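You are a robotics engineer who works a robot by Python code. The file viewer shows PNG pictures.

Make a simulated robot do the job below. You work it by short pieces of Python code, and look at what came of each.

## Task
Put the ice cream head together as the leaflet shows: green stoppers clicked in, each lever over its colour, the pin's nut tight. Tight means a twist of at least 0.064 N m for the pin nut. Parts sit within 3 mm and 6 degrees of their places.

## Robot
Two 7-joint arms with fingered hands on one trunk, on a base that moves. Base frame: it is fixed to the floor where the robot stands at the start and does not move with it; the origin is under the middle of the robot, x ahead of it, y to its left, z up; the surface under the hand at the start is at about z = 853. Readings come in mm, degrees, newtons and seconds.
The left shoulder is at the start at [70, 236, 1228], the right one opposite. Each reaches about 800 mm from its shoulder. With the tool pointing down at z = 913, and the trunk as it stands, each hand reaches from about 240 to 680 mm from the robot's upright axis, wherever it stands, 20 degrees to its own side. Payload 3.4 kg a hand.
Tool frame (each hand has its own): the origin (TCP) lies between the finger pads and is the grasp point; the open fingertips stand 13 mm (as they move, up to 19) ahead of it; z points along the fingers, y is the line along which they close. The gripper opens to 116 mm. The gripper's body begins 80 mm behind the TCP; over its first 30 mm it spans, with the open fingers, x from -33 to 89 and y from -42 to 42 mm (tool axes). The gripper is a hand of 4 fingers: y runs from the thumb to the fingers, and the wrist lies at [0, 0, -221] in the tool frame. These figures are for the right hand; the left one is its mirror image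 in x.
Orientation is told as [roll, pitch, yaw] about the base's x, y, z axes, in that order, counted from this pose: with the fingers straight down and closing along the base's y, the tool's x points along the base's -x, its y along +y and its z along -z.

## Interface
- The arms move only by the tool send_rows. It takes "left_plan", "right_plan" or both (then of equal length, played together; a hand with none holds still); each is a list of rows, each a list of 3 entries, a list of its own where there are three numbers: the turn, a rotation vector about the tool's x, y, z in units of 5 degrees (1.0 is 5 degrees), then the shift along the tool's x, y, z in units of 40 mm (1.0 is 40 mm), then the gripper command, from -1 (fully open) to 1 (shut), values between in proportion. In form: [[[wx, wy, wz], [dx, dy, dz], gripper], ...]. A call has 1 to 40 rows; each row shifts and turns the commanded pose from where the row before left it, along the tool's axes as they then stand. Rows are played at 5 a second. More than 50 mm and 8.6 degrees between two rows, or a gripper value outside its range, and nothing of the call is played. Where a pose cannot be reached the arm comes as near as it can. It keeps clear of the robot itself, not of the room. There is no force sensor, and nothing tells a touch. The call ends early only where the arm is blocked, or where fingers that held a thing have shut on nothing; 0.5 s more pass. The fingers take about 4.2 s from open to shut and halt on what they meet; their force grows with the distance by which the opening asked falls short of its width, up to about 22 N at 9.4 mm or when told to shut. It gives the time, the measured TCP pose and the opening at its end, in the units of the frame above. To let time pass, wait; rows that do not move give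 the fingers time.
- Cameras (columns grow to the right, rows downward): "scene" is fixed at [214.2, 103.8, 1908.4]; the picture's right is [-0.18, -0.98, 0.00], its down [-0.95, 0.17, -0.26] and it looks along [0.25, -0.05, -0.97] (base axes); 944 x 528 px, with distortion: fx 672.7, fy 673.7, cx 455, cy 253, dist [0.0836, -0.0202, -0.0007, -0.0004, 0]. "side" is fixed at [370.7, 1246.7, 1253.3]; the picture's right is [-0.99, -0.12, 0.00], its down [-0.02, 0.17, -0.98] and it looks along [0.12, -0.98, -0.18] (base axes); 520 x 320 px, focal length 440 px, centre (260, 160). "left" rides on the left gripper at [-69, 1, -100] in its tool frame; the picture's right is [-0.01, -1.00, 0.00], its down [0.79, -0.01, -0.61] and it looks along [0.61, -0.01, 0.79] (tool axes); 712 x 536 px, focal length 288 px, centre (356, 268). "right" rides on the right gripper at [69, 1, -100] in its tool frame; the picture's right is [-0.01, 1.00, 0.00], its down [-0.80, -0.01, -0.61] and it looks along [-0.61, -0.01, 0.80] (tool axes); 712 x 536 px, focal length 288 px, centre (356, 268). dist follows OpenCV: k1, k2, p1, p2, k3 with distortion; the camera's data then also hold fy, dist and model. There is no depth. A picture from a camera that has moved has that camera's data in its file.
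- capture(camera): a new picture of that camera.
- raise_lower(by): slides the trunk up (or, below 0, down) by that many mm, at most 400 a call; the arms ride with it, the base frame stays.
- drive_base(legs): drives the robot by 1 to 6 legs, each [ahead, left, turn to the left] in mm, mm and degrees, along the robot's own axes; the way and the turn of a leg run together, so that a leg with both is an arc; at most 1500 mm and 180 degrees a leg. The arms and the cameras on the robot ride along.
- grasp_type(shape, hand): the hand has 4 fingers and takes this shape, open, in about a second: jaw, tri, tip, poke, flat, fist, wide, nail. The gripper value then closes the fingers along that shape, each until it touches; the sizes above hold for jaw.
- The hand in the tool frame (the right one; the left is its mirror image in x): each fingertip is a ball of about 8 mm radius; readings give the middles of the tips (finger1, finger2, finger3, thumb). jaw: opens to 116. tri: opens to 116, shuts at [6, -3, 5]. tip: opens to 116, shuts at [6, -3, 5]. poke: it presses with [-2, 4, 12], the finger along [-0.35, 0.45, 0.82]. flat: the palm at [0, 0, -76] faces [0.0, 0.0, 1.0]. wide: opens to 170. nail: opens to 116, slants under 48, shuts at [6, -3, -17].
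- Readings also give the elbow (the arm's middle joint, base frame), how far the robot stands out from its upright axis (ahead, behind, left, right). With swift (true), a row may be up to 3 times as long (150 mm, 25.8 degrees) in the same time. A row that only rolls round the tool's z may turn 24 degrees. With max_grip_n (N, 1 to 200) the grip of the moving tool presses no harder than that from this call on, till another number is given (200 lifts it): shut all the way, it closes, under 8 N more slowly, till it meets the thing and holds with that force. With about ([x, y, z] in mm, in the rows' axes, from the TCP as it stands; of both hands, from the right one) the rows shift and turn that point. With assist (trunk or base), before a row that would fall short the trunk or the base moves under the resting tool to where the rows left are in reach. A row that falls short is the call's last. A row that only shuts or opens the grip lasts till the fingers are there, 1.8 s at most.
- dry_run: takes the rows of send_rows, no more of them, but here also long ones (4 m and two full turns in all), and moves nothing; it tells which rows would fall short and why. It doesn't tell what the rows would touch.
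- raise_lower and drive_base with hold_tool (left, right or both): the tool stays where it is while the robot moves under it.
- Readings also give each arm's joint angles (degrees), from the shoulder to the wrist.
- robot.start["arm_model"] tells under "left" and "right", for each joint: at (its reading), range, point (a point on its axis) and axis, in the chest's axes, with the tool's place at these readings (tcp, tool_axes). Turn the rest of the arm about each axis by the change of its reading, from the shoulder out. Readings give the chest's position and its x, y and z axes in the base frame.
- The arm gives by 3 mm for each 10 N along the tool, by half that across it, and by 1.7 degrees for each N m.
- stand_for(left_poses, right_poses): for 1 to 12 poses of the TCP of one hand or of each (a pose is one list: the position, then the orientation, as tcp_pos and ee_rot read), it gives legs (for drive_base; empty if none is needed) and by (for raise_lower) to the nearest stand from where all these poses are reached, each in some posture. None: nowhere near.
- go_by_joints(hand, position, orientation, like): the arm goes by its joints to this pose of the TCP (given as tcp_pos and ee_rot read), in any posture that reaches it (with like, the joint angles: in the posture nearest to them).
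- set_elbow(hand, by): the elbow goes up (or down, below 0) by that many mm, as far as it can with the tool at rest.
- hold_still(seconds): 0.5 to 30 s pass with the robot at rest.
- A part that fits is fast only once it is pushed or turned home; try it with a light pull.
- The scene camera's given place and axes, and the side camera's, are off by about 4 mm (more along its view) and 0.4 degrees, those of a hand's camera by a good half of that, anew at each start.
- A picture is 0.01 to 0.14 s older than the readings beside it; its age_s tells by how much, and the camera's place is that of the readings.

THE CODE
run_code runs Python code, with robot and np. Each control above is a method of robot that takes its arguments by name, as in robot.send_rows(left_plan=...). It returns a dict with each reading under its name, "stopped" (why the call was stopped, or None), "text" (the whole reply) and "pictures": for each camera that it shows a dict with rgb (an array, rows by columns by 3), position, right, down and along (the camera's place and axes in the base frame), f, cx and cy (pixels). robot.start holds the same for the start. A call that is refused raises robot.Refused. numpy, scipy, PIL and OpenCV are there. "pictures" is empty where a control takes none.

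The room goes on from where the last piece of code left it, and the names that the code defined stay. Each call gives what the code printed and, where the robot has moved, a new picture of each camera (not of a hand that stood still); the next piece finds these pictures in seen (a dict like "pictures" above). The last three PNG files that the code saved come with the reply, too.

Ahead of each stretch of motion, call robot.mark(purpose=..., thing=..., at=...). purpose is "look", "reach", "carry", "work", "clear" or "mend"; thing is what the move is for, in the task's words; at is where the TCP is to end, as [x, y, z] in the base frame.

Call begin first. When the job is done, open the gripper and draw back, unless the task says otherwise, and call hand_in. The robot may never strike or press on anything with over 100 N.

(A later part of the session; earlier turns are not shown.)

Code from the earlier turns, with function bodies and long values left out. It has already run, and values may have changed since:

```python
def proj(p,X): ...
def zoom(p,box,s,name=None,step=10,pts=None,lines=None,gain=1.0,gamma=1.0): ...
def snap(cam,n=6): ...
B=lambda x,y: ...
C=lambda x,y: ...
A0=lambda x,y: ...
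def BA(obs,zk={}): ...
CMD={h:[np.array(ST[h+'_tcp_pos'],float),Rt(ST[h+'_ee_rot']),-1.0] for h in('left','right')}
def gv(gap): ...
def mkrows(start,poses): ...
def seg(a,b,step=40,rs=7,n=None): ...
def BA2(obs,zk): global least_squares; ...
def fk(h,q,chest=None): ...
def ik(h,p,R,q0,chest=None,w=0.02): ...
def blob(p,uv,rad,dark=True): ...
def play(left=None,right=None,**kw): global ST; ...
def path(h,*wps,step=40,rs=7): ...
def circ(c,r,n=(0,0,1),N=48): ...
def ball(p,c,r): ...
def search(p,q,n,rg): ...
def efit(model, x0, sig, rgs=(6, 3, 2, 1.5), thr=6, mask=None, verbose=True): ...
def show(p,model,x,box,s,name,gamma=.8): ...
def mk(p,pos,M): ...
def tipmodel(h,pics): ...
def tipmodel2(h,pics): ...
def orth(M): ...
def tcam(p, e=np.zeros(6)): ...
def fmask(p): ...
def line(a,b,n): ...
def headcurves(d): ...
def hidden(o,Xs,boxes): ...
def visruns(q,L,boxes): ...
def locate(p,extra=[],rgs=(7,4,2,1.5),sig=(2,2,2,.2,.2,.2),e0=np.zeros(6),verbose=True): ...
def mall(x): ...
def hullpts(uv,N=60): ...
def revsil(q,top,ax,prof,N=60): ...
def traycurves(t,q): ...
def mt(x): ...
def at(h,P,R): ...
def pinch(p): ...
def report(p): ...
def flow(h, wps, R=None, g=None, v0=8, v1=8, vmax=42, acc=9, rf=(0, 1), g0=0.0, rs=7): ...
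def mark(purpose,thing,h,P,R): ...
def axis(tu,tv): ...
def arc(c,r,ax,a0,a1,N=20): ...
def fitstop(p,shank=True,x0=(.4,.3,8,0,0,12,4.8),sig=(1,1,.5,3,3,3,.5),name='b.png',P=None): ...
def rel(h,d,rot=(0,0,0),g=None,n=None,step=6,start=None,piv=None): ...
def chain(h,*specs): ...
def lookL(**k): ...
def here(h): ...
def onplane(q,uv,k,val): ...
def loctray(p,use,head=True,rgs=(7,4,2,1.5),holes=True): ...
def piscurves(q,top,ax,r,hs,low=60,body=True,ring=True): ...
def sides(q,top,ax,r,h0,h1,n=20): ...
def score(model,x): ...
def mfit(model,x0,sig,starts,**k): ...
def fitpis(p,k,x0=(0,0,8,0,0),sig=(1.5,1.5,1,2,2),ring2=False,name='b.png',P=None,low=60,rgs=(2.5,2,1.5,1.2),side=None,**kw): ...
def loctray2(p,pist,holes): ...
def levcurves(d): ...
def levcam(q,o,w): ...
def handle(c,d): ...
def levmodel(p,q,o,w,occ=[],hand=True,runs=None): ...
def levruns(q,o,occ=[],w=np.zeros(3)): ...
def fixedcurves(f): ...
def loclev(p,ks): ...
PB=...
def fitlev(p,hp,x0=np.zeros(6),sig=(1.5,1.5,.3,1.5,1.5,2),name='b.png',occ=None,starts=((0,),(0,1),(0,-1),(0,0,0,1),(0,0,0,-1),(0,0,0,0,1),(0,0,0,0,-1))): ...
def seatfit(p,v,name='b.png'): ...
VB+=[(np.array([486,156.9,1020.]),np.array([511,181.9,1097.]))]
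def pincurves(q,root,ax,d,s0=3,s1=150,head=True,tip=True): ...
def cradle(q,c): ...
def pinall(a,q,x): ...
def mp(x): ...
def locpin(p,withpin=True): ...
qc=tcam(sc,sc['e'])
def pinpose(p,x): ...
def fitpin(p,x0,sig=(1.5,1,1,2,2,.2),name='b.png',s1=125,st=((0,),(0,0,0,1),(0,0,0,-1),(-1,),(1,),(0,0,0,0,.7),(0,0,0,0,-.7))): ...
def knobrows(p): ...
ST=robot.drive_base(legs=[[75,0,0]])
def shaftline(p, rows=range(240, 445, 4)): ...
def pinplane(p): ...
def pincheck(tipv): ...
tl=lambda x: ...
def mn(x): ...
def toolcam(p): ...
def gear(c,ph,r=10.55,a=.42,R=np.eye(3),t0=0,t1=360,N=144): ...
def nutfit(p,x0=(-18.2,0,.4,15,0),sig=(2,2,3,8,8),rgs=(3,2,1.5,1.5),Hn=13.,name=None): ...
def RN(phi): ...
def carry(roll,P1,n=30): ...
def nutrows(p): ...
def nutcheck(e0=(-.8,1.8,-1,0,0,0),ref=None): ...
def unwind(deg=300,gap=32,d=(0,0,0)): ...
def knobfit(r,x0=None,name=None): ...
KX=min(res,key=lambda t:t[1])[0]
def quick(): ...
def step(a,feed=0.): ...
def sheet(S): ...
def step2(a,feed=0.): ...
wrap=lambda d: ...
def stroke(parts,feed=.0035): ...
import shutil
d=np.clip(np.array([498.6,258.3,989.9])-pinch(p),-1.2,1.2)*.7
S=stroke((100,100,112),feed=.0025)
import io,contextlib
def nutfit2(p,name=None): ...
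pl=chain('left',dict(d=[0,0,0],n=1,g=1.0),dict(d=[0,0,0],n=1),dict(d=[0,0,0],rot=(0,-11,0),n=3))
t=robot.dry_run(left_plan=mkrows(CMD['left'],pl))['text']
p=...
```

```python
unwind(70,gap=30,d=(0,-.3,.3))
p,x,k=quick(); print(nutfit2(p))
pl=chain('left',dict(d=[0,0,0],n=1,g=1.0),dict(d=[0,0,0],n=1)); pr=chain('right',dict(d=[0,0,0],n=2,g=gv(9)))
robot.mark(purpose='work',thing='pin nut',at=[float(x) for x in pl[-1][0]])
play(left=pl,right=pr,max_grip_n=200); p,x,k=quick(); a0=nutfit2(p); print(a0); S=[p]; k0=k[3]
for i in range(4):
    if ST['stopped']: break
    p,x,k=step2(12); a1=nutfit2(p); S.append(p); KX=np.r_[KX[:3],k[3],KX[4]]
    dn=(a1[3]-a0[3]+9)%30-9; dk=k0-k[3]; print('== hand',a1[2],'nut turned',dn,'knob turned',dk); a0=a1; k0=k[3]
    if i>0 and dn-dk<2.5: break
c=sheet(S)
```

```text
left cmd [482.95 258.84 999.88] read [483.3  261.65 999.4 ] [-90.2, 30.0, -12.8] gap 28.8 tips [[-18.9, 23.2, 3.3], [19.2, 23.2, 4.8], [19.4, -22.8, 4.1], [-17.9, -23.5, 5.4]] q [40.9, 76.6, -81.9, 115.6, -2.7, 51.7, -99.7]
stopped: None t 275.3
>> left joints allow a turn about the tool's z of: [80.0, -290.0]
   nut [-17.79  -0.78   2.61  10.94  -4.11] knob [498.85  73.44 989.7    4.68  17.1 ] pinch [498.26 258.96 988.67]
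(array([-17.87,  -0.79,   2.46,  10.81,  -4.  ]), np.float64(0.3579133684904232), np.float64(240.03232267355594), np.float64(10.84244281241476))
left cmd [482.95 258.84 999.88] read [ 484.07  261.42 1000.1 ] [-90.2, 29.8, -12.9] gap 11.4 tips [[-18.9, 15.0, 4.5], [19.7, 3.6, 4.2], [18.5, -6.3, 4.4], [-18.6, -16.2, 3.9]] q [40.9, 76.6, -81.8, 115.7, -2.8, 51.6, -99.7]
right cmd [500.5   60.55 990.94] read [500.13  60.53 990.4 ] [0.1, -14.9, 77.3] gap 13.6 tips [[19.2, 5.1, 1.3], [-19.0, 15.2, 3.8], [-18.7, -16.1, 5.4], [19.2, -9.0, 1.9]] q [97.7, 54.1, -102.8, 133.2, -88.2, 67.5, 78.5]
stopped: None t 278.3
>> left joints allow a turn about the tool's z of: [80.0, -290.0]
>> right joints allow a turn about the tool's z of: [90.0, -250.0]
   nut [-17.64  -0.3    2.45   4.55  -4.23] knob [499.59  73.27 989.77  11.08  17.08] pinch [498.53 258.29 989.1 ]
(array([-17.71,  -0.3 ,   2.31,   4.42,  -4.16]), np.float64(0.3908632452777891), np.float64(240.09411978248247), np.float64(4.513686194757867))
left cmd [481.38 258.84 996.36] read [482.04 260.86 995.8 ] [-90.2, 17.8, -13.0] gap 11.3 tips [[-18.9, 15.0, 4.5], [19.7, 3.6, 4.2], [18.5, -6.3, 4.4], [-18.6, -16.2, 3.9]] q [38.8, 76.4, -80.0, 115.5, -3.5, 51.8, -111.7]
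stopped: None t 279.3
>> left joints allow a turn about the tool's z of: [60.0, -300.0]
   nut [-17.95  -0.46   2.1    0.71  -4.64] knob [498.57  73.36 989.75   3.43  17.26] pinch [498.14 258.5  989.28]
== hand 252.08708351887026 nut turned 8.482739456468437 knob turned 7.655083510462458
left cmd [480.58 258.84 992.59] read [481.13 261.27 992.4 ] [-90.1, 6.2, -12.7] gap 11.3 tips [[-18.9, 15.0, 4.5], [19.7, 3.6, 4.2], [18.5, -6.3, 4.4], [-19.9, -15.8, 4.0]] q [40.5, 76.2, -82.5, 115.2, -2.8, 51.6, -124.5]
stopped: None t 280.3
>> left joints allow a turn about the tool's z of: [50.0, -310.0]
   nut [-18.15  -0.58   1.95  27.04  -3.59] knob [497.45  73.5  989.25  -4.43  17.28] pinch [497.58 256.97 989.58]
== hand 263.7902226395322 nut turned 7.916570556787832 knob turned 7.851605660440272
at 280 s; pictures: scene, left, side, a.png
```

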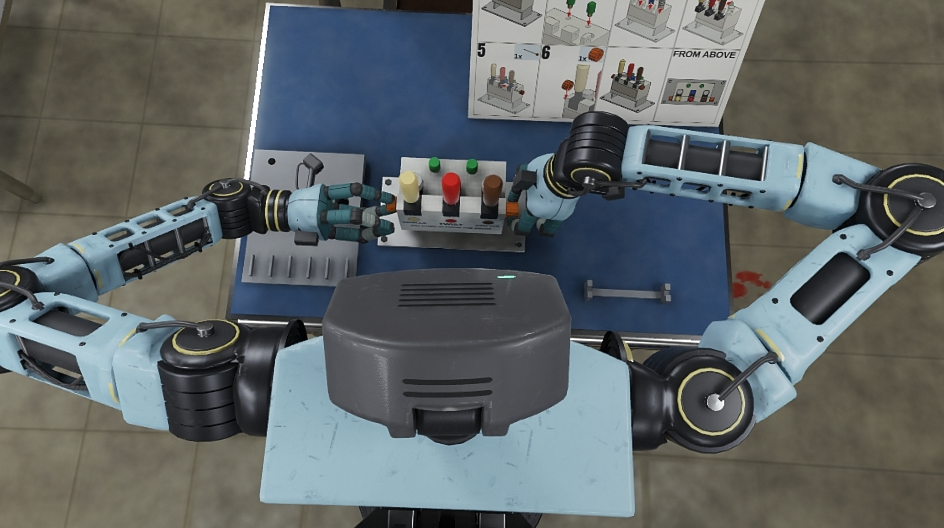

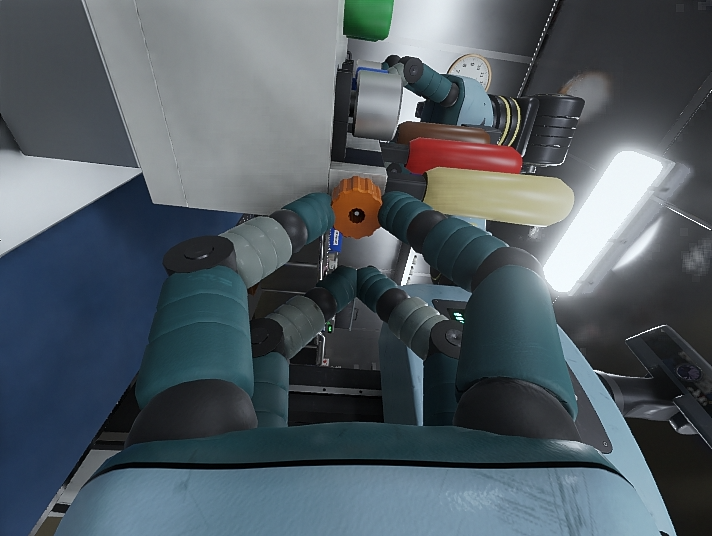

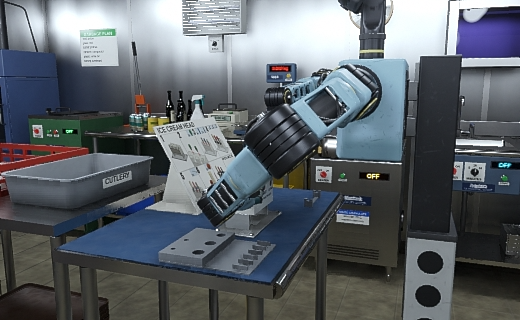

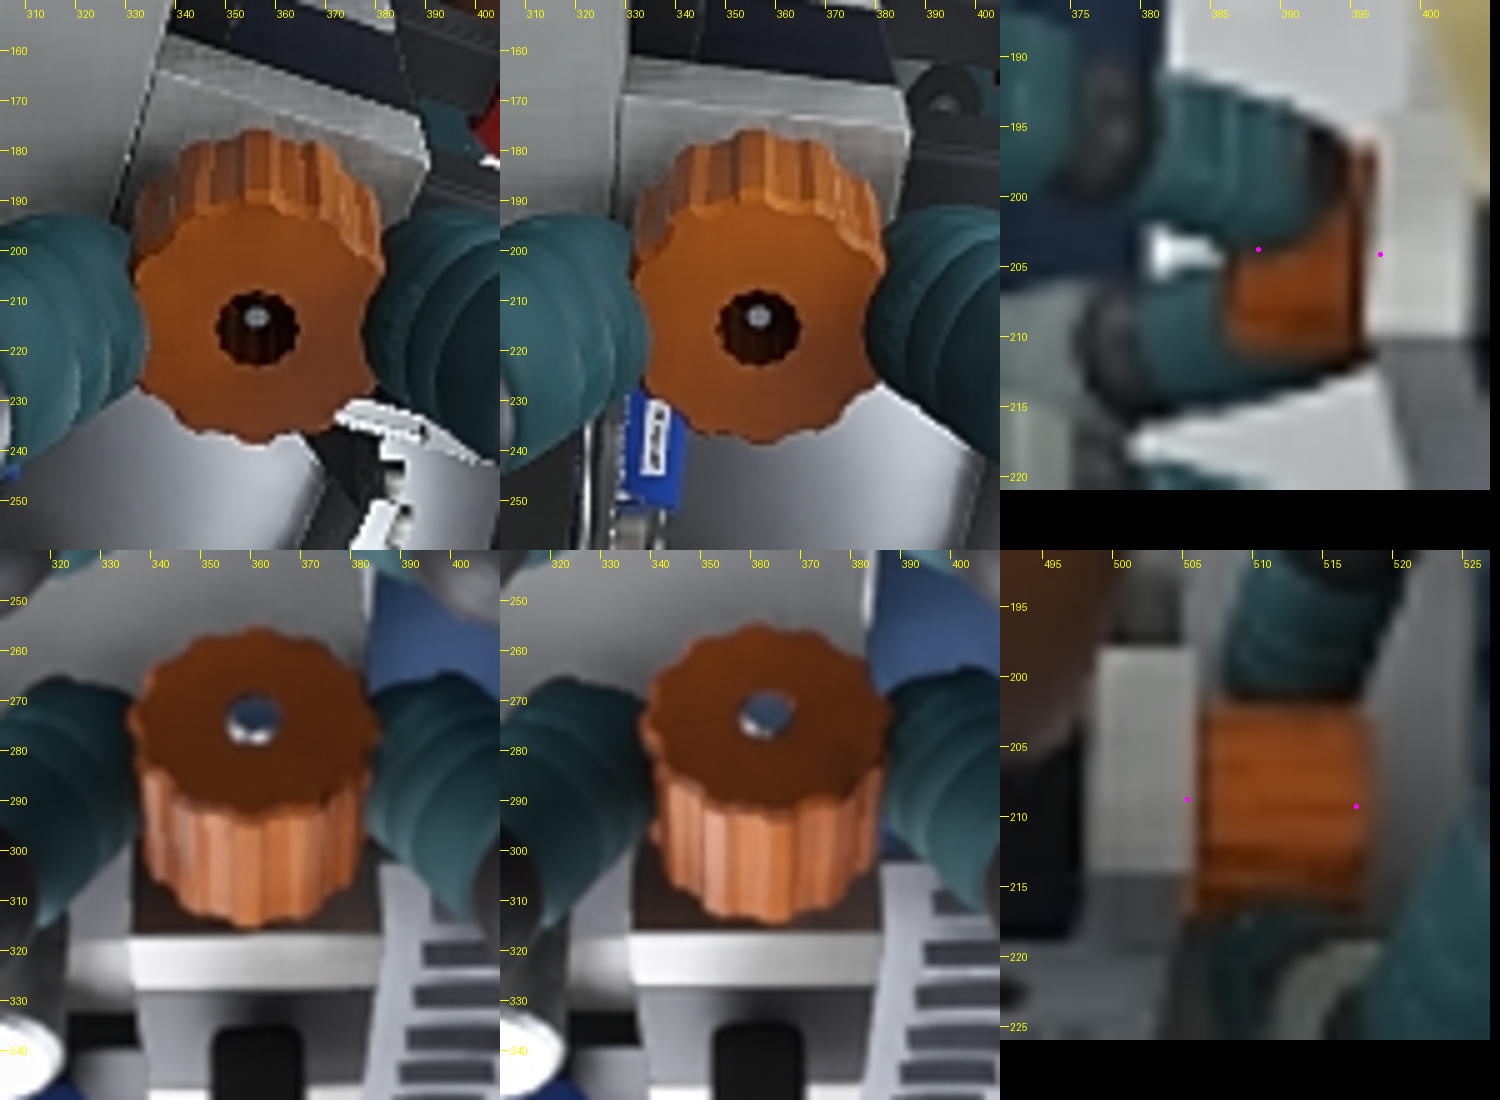

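```python
for i in range(2):
    p,x,k=step2(12); a1=nutfit2(p); S.append(p)
    res=[knobfit(p['r'],[k[0],73.4,989.5,k0-dd,17.1]) for dd in(0,4,8,12)]; k=min(res,key=lambda t:t[1])[0]; KX=k.copy()
    dn=(a1[3]-a0[3]+9)%30-9; dk=k0-k[3]; print('== hand',a1[2],'nut turned',dn,'knob turned',dk,'sum',(a1[3]+k[3])%30,k); a0=a1; k0=k[3]
    if ST['stopped'] or dn<2.5: break
c=sheet(S)
```

```text
left cmd [480.58 258.84 988.73] read [480.67 261.06 988.4 ] [-90.0, -6.3, -12.6] gap 11.3 tips [[-18.9, 15.0, 4.5], [19.7, 3.6, 4.2], [18.5, -6.3, 4.4], [-18.3, -16.0, 3.8]] q [38.1, 75.7, -80.4, 114.6, -3.4, 51.7, -136.9]
stopped: None t 281.6
>> left joints allow a turn about the tool's z of: [40.0, -330.0]
   nut [-17.21  -0.61   2.69   1.07  -3.78] knob [498.3   74.08 991.     3.41  15.23] pinch [497.99 257.02 988.68]
== hand 276.0845005496631 nut turned 16.55140245668389 knob turned 8.650466058692224 sum 24.387337496427307 [498.61  73.48 989.65 -13.08  17.99]
left cmd [481.38 258.84 984.96] read [481.78 261.11 985.1 ] [-90.1, -17.8, -12.8] gap 11.3 tips [[-18.9, 15.0, 4.5], [19.7, 3.6, 4.2], [18.5, -6.3, 4.4], [-18.3, -16.0, 3.8]] q [36.0, 74.9, -78.5, 113.6, -4.2, 52.2, -148.3]
stopped: None t 282.6
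>> left joints allow a turn about the tool's z of: [30.0, -340.0]
   nut [-17.44  -0.58   2.24  29.51  -3.96] knob [498.01  74.22 991.44  -6.81  17.82] pinch [499.07 257.04 988.58]
== hand 287.88695011256766 nut turned 10.101222872308199 knob turned 11.452717426637534 sum 23.035842942097972 [498.01  76.53 989.97 -24.53  16.18]
at 283 s; pictures: scene, left, side, a.png
```

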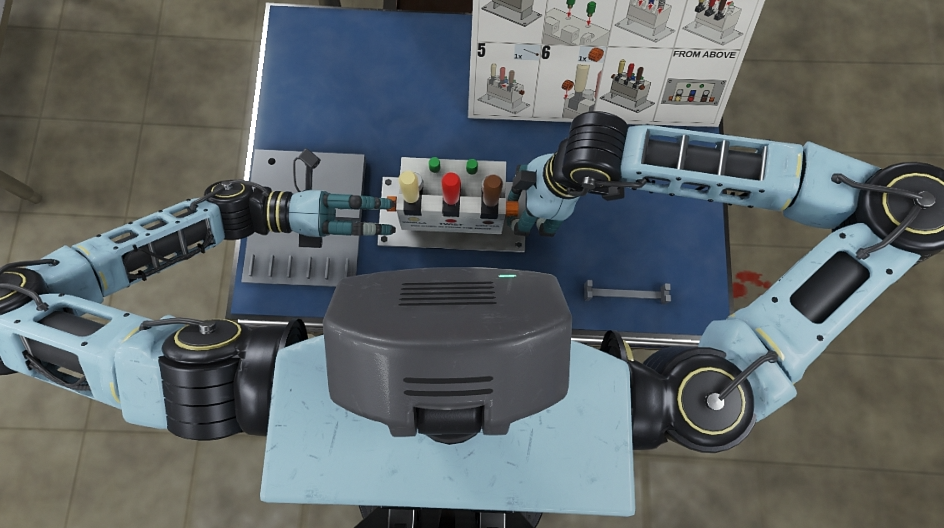

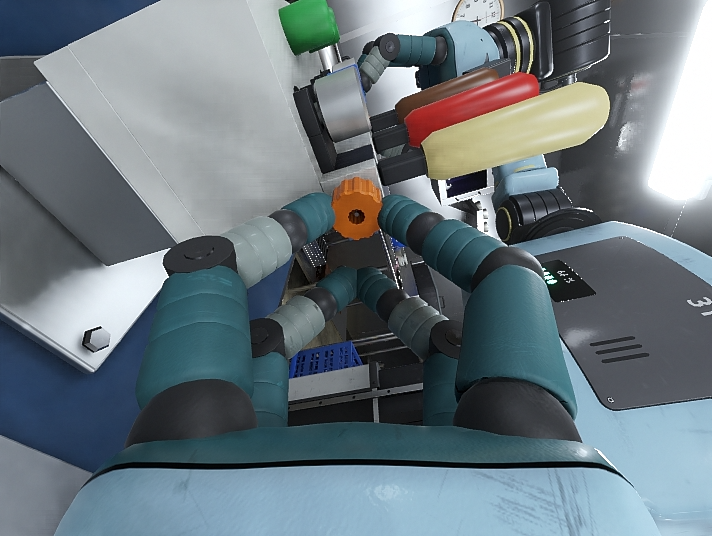

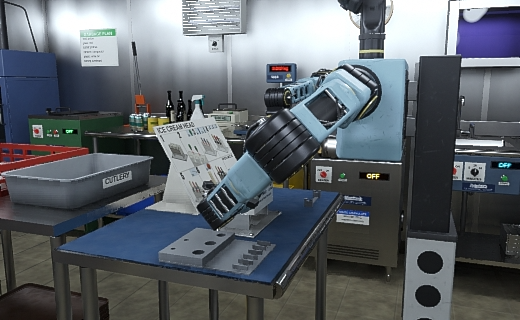

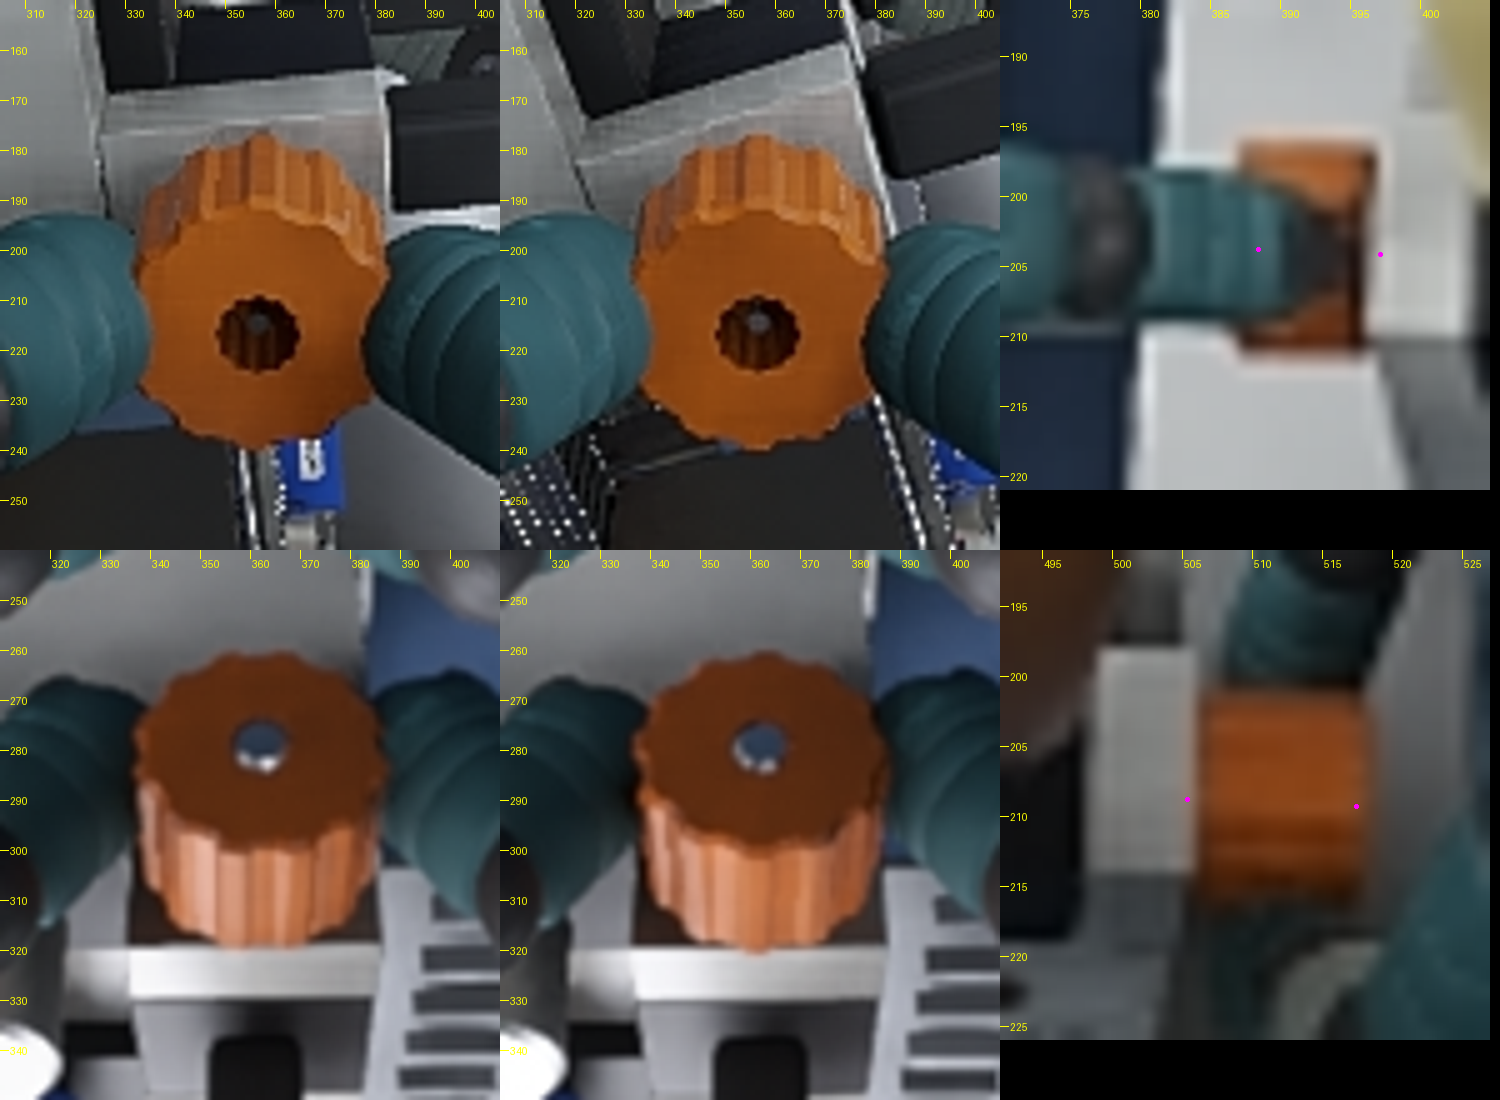

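```python
for p in S[-2:]:
    res=[knobfit(p['r'],[498.2,74.6,992,ph,17.1]) for ph in range(0,30,5)]; k,m=min(res,key=lambda t:t[1]); print(k,m,'sum',(nutfit2(p)[3]+k[3])%30)
pl=chain('left',dict(d=[0,0,0],n=1,g=gv(36)),dict(d=[0,0,0],n=1),dict(d=[0,12,0],n=2),dict(d=[0,26,4],n=2),dict(d=[0,42,36],n=3),dict(d=[0,6,10],n=1))
pr=chain('right',dict(d=[0,0,0],n=1),dict(d=[0,0,0],n=1,g=gv(38)),dict(d=[0,-10,5],n=2),dict(d=[0,-22,16],n=2),dict(d=[0,-42,36],n=3),dict(d=[0,-8,8],n=1))
t=robot.dry_run(left_plan=mkrows(CMD['left'],pl),right_plan=mkrows(CMD['right'],pr))['text']; print(t)
if t.startswith('every row'):
    robot.mark(purpose='clear',thing='pin nut',at=[float(x) for x in pl[-1][0]])
    play(left=pl,right=pr)
    c=snap('scene',12); s=snap('side',12); lF=snap('left'); rF=snap('right')
    zoom(qc|{'rgb':c['rgb']},(375,150,545,245),8,'a.png',step=10,pts=[[498.6,v,990] for v in(261.4,247.4,91.4,74)])
```

```text
[498.21  72.92 992.89  14.03  16.81] 0.22776237125252097 sum 21.497894937237838
[498.03  73.07 992.96   3.33  17.23] 0.2279521586575325 sum 20.891365834389372
every row is in reach
left fingertips at the last pose, as now bent (base frame): [[568.0, 224.0, 1026.0], [529.0, 233.0, 1025.0], [526.0, 233.0, 1035.0], [558.0, 226.0, 1056.0]]
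right fingertips at the last pose, as now bent (base frame): [[470.0, -147.0, 1047.0], [471.0, -108.0, 1054.0], [503.0, -116.0, 1055.0], [490.0, -151.0, 1046.0]]
left cmd [ 481.38  344.84 1034.96] read [ 481.11  347.78 1034.  ] [-90.1, -17.9, -12.7] gap 35.9 tips [[-18.4, 25.5, 5.0], [18.3, 25.3, 5.0], [18.4, -26.0, 5.0], [-17.4, -26.2, 4.6]] q [37.0, 89.5, -74.1, 113.3, -0.4, 66.7, -144.9]
right cmd [ 500.5   -21.45 1055.94] read [ 499.87  -20.2  1055.8 ] [0.1, -14.8, 77.3] gap 38.2 tips [[18.8, 26.8, 5.1], [-19.1, 27.6, 5.3], [-19.0, -27.0, 5.2], [19.2, -26.8, 4.8]] q [104.3, 72.9, -95.7, 135.6, -74.6, 79.4, 62.8]
stopped: None t 287.3
>> left joints allow a turn about the tool's z of: [20.0, -310.0]
>> right joints allow a turn about the tool's z of: [110.0, -230.0]
at 287 s; pictures: scene, right, left, side, a.png
```

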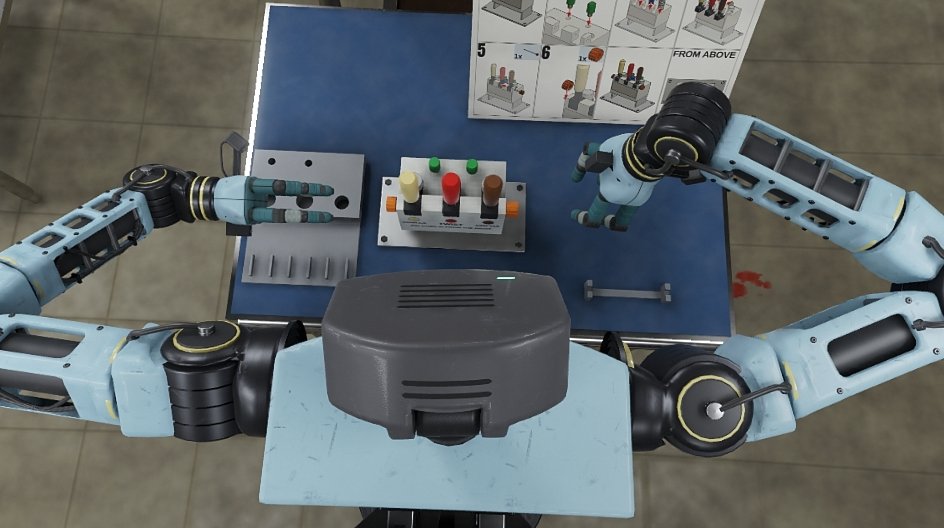

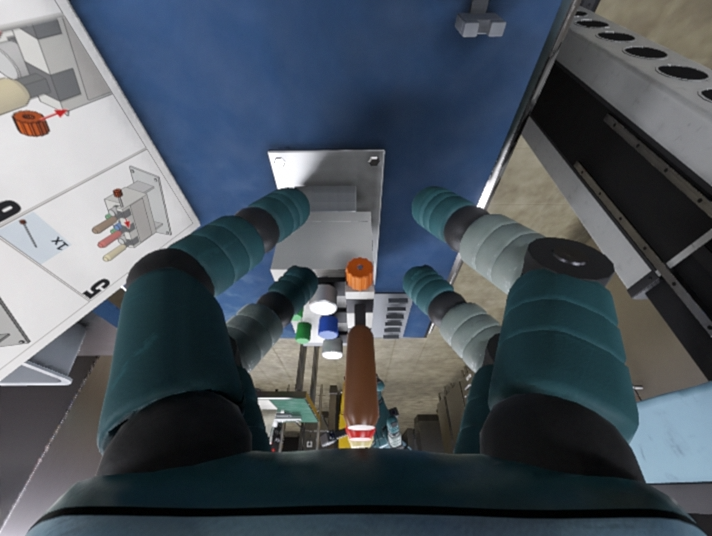

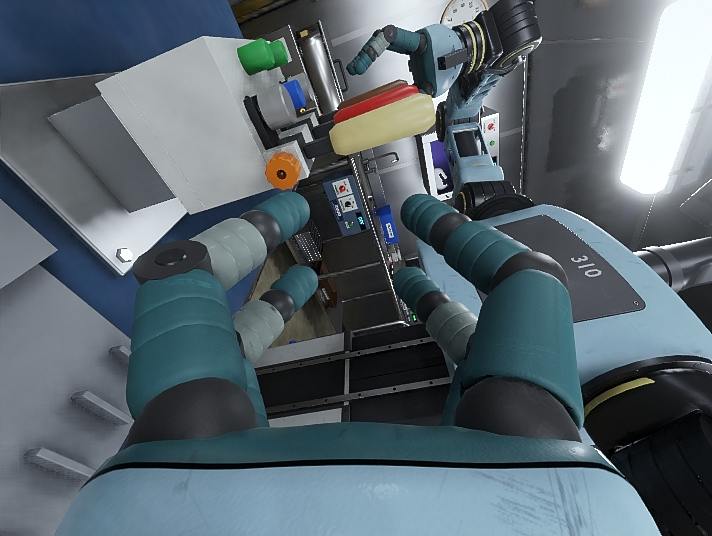

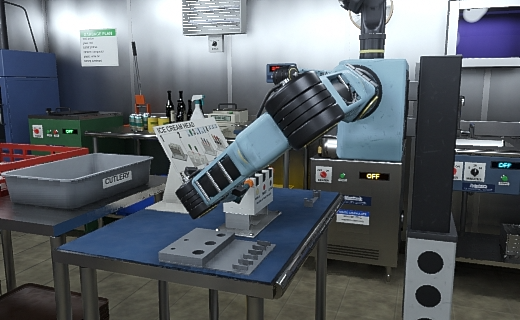

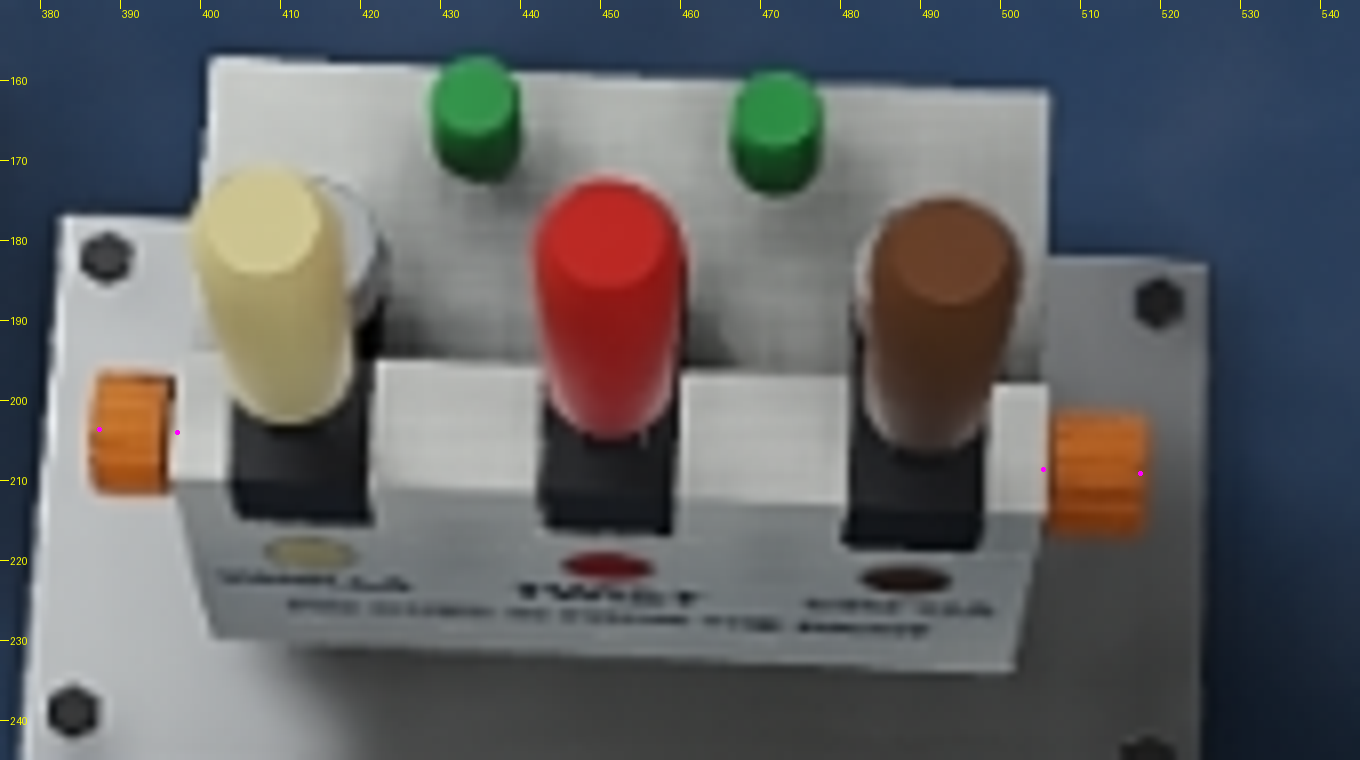

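```python
locate(lF,e0=np.array([-1.7,2.3,-.7,0,0,0]),extra=VB+PB); locate(rF,e0=np.array([-1.5,1,0,0,0,0.]))
ql=tcam(lF,lF['e']); qr=tcam(rF,rF['e'])
Rk=np.c_[[1,0,0],[0,0,-1],[0,1,0]].astype(float); Rn=np.c_[[0,0,-1],[1,0,0],[0,-1,0]].astype(float)
def gf(p,q,c0,R,hole):
    out=[]
    for ph in range(0,30,5):
        x=efit(lambda x:[(p,proj(q,gear(x[:3],x[3],R=R))),(p,proj(q,circ(x[:3]-R[:,2]*.8,hole,(0,1,0),N=24)))],[*c0,ph],(.4,1,.4,8),rgs=(2,1.5,1.5),verbose=False); out.append((np.abs(efit.last[1]).mean(),x))
    return min(out,key=lambda t:t[0])
mn_,xn=gf(lF,ql,[498.6,261,989.7],Rn,3.2); mk_,xk=gf(rF,qr,[498.6,74,989.7],Rk,2.4); print(mn_,xn,mk_,xk,'sum',(xn[3]+xk[3])%30)
zoom(ql,(220,25,450,205),6,'a.png',lines=[gear(xn[:3],xn[3],R=Rn)])
zoom(qr,(285,240,395,370),8,'b.png',lines=[gear(xk[:3],xk[3],R=Rk)])
```

```text
n 249 / 274 med 0.29 x [-1.64  1.42 -0.31 -0.05 -0.03 -0.18] sd [0.23 0.25 0.21 0.07 0.09 0.06]
n 210 / 422 med 0.39 x [-0.56  1.61 -0.39  0.02 -0.05  0.15] sd [0.35 0.44 0.42 0.09 0.13 0.11]
0.2953095630860909 [498.53 262.72 989.66  -8.71] 0.4362861760231935 [498.2   73.88 989.32  28.71] sum 20.000414758753408
at 287 s; pictures: a.png, b.png
```

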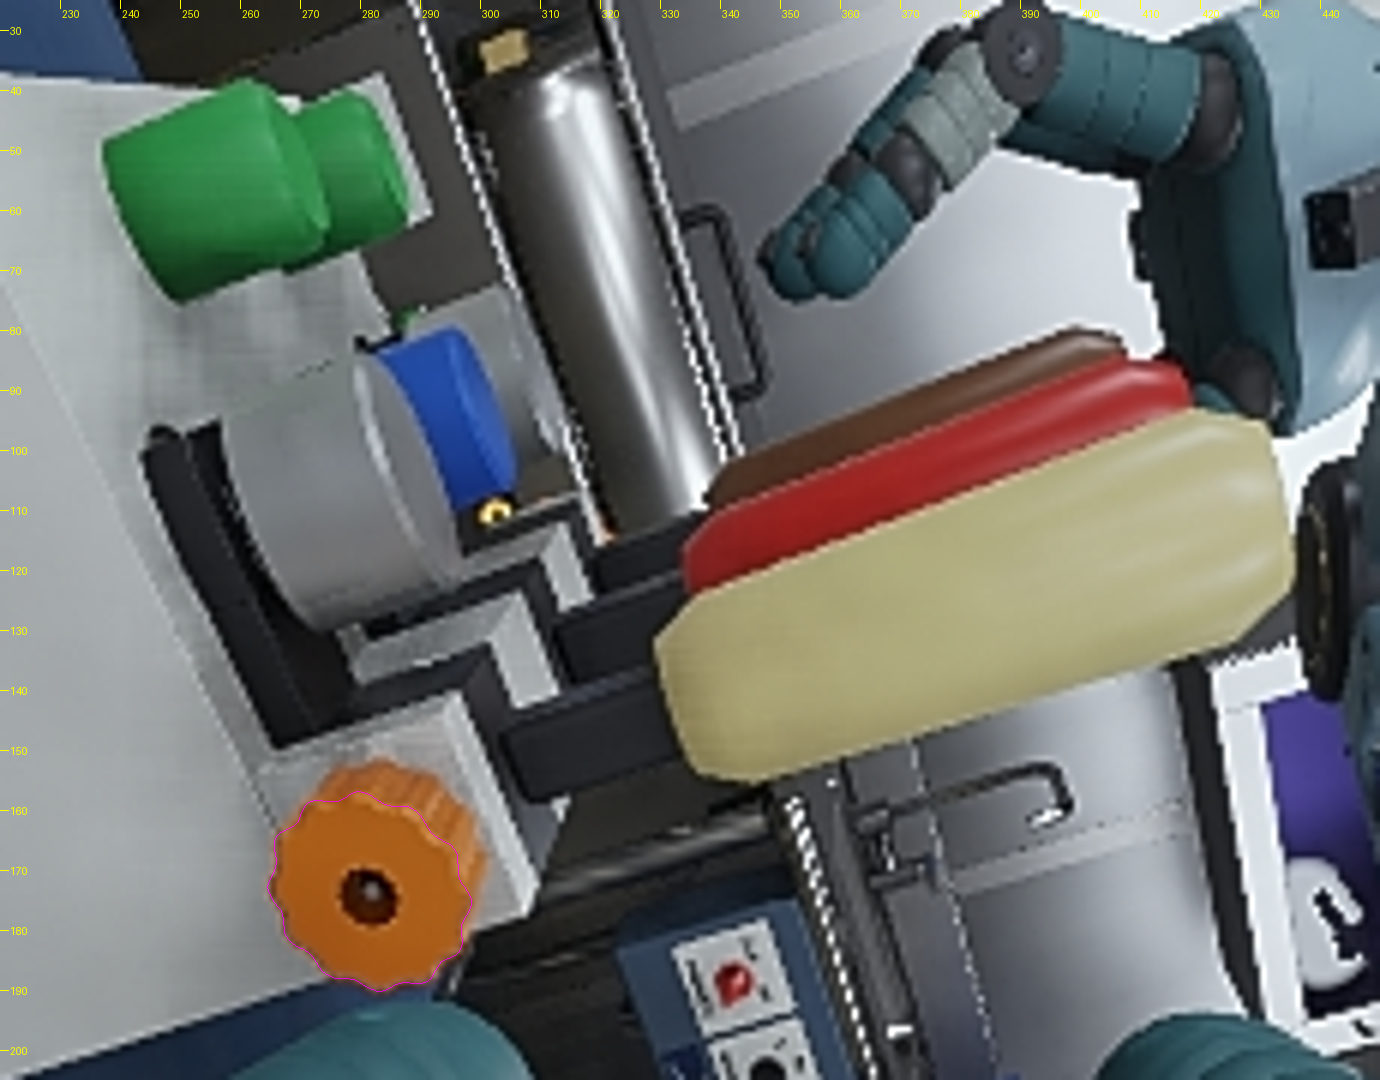

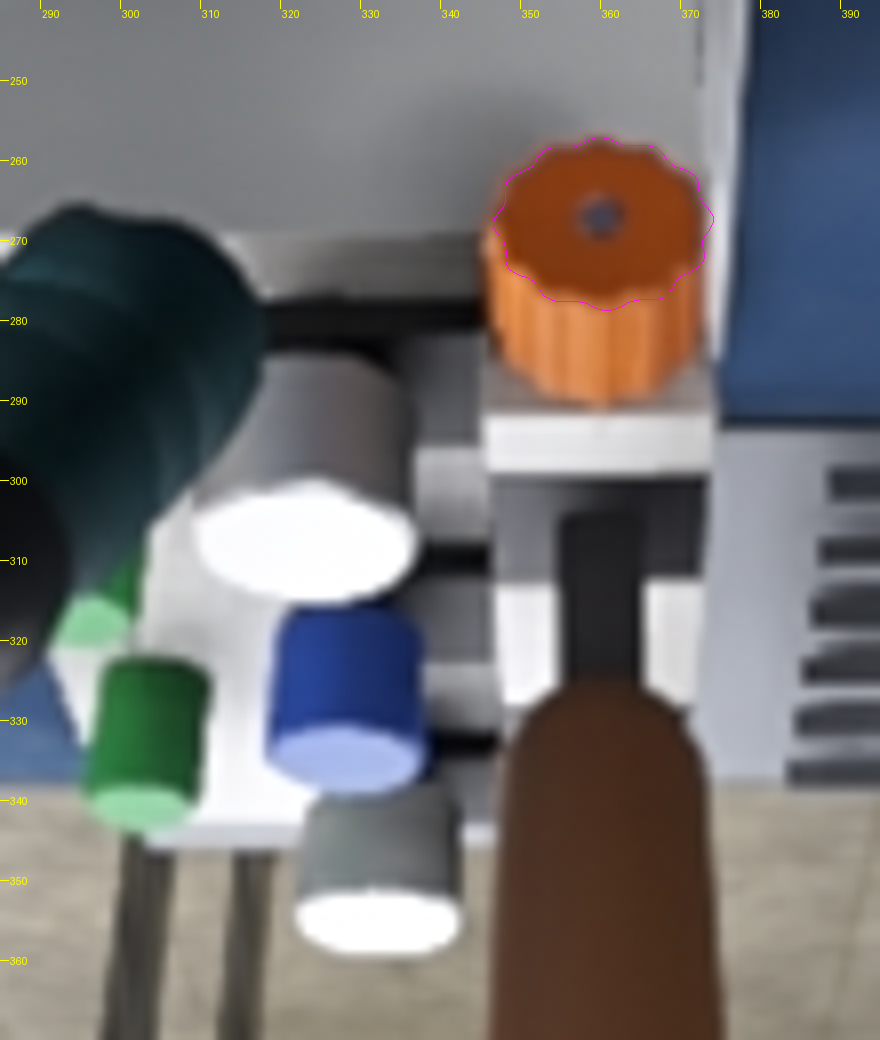

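Request:
hand_in()

```text
Handed in.
```

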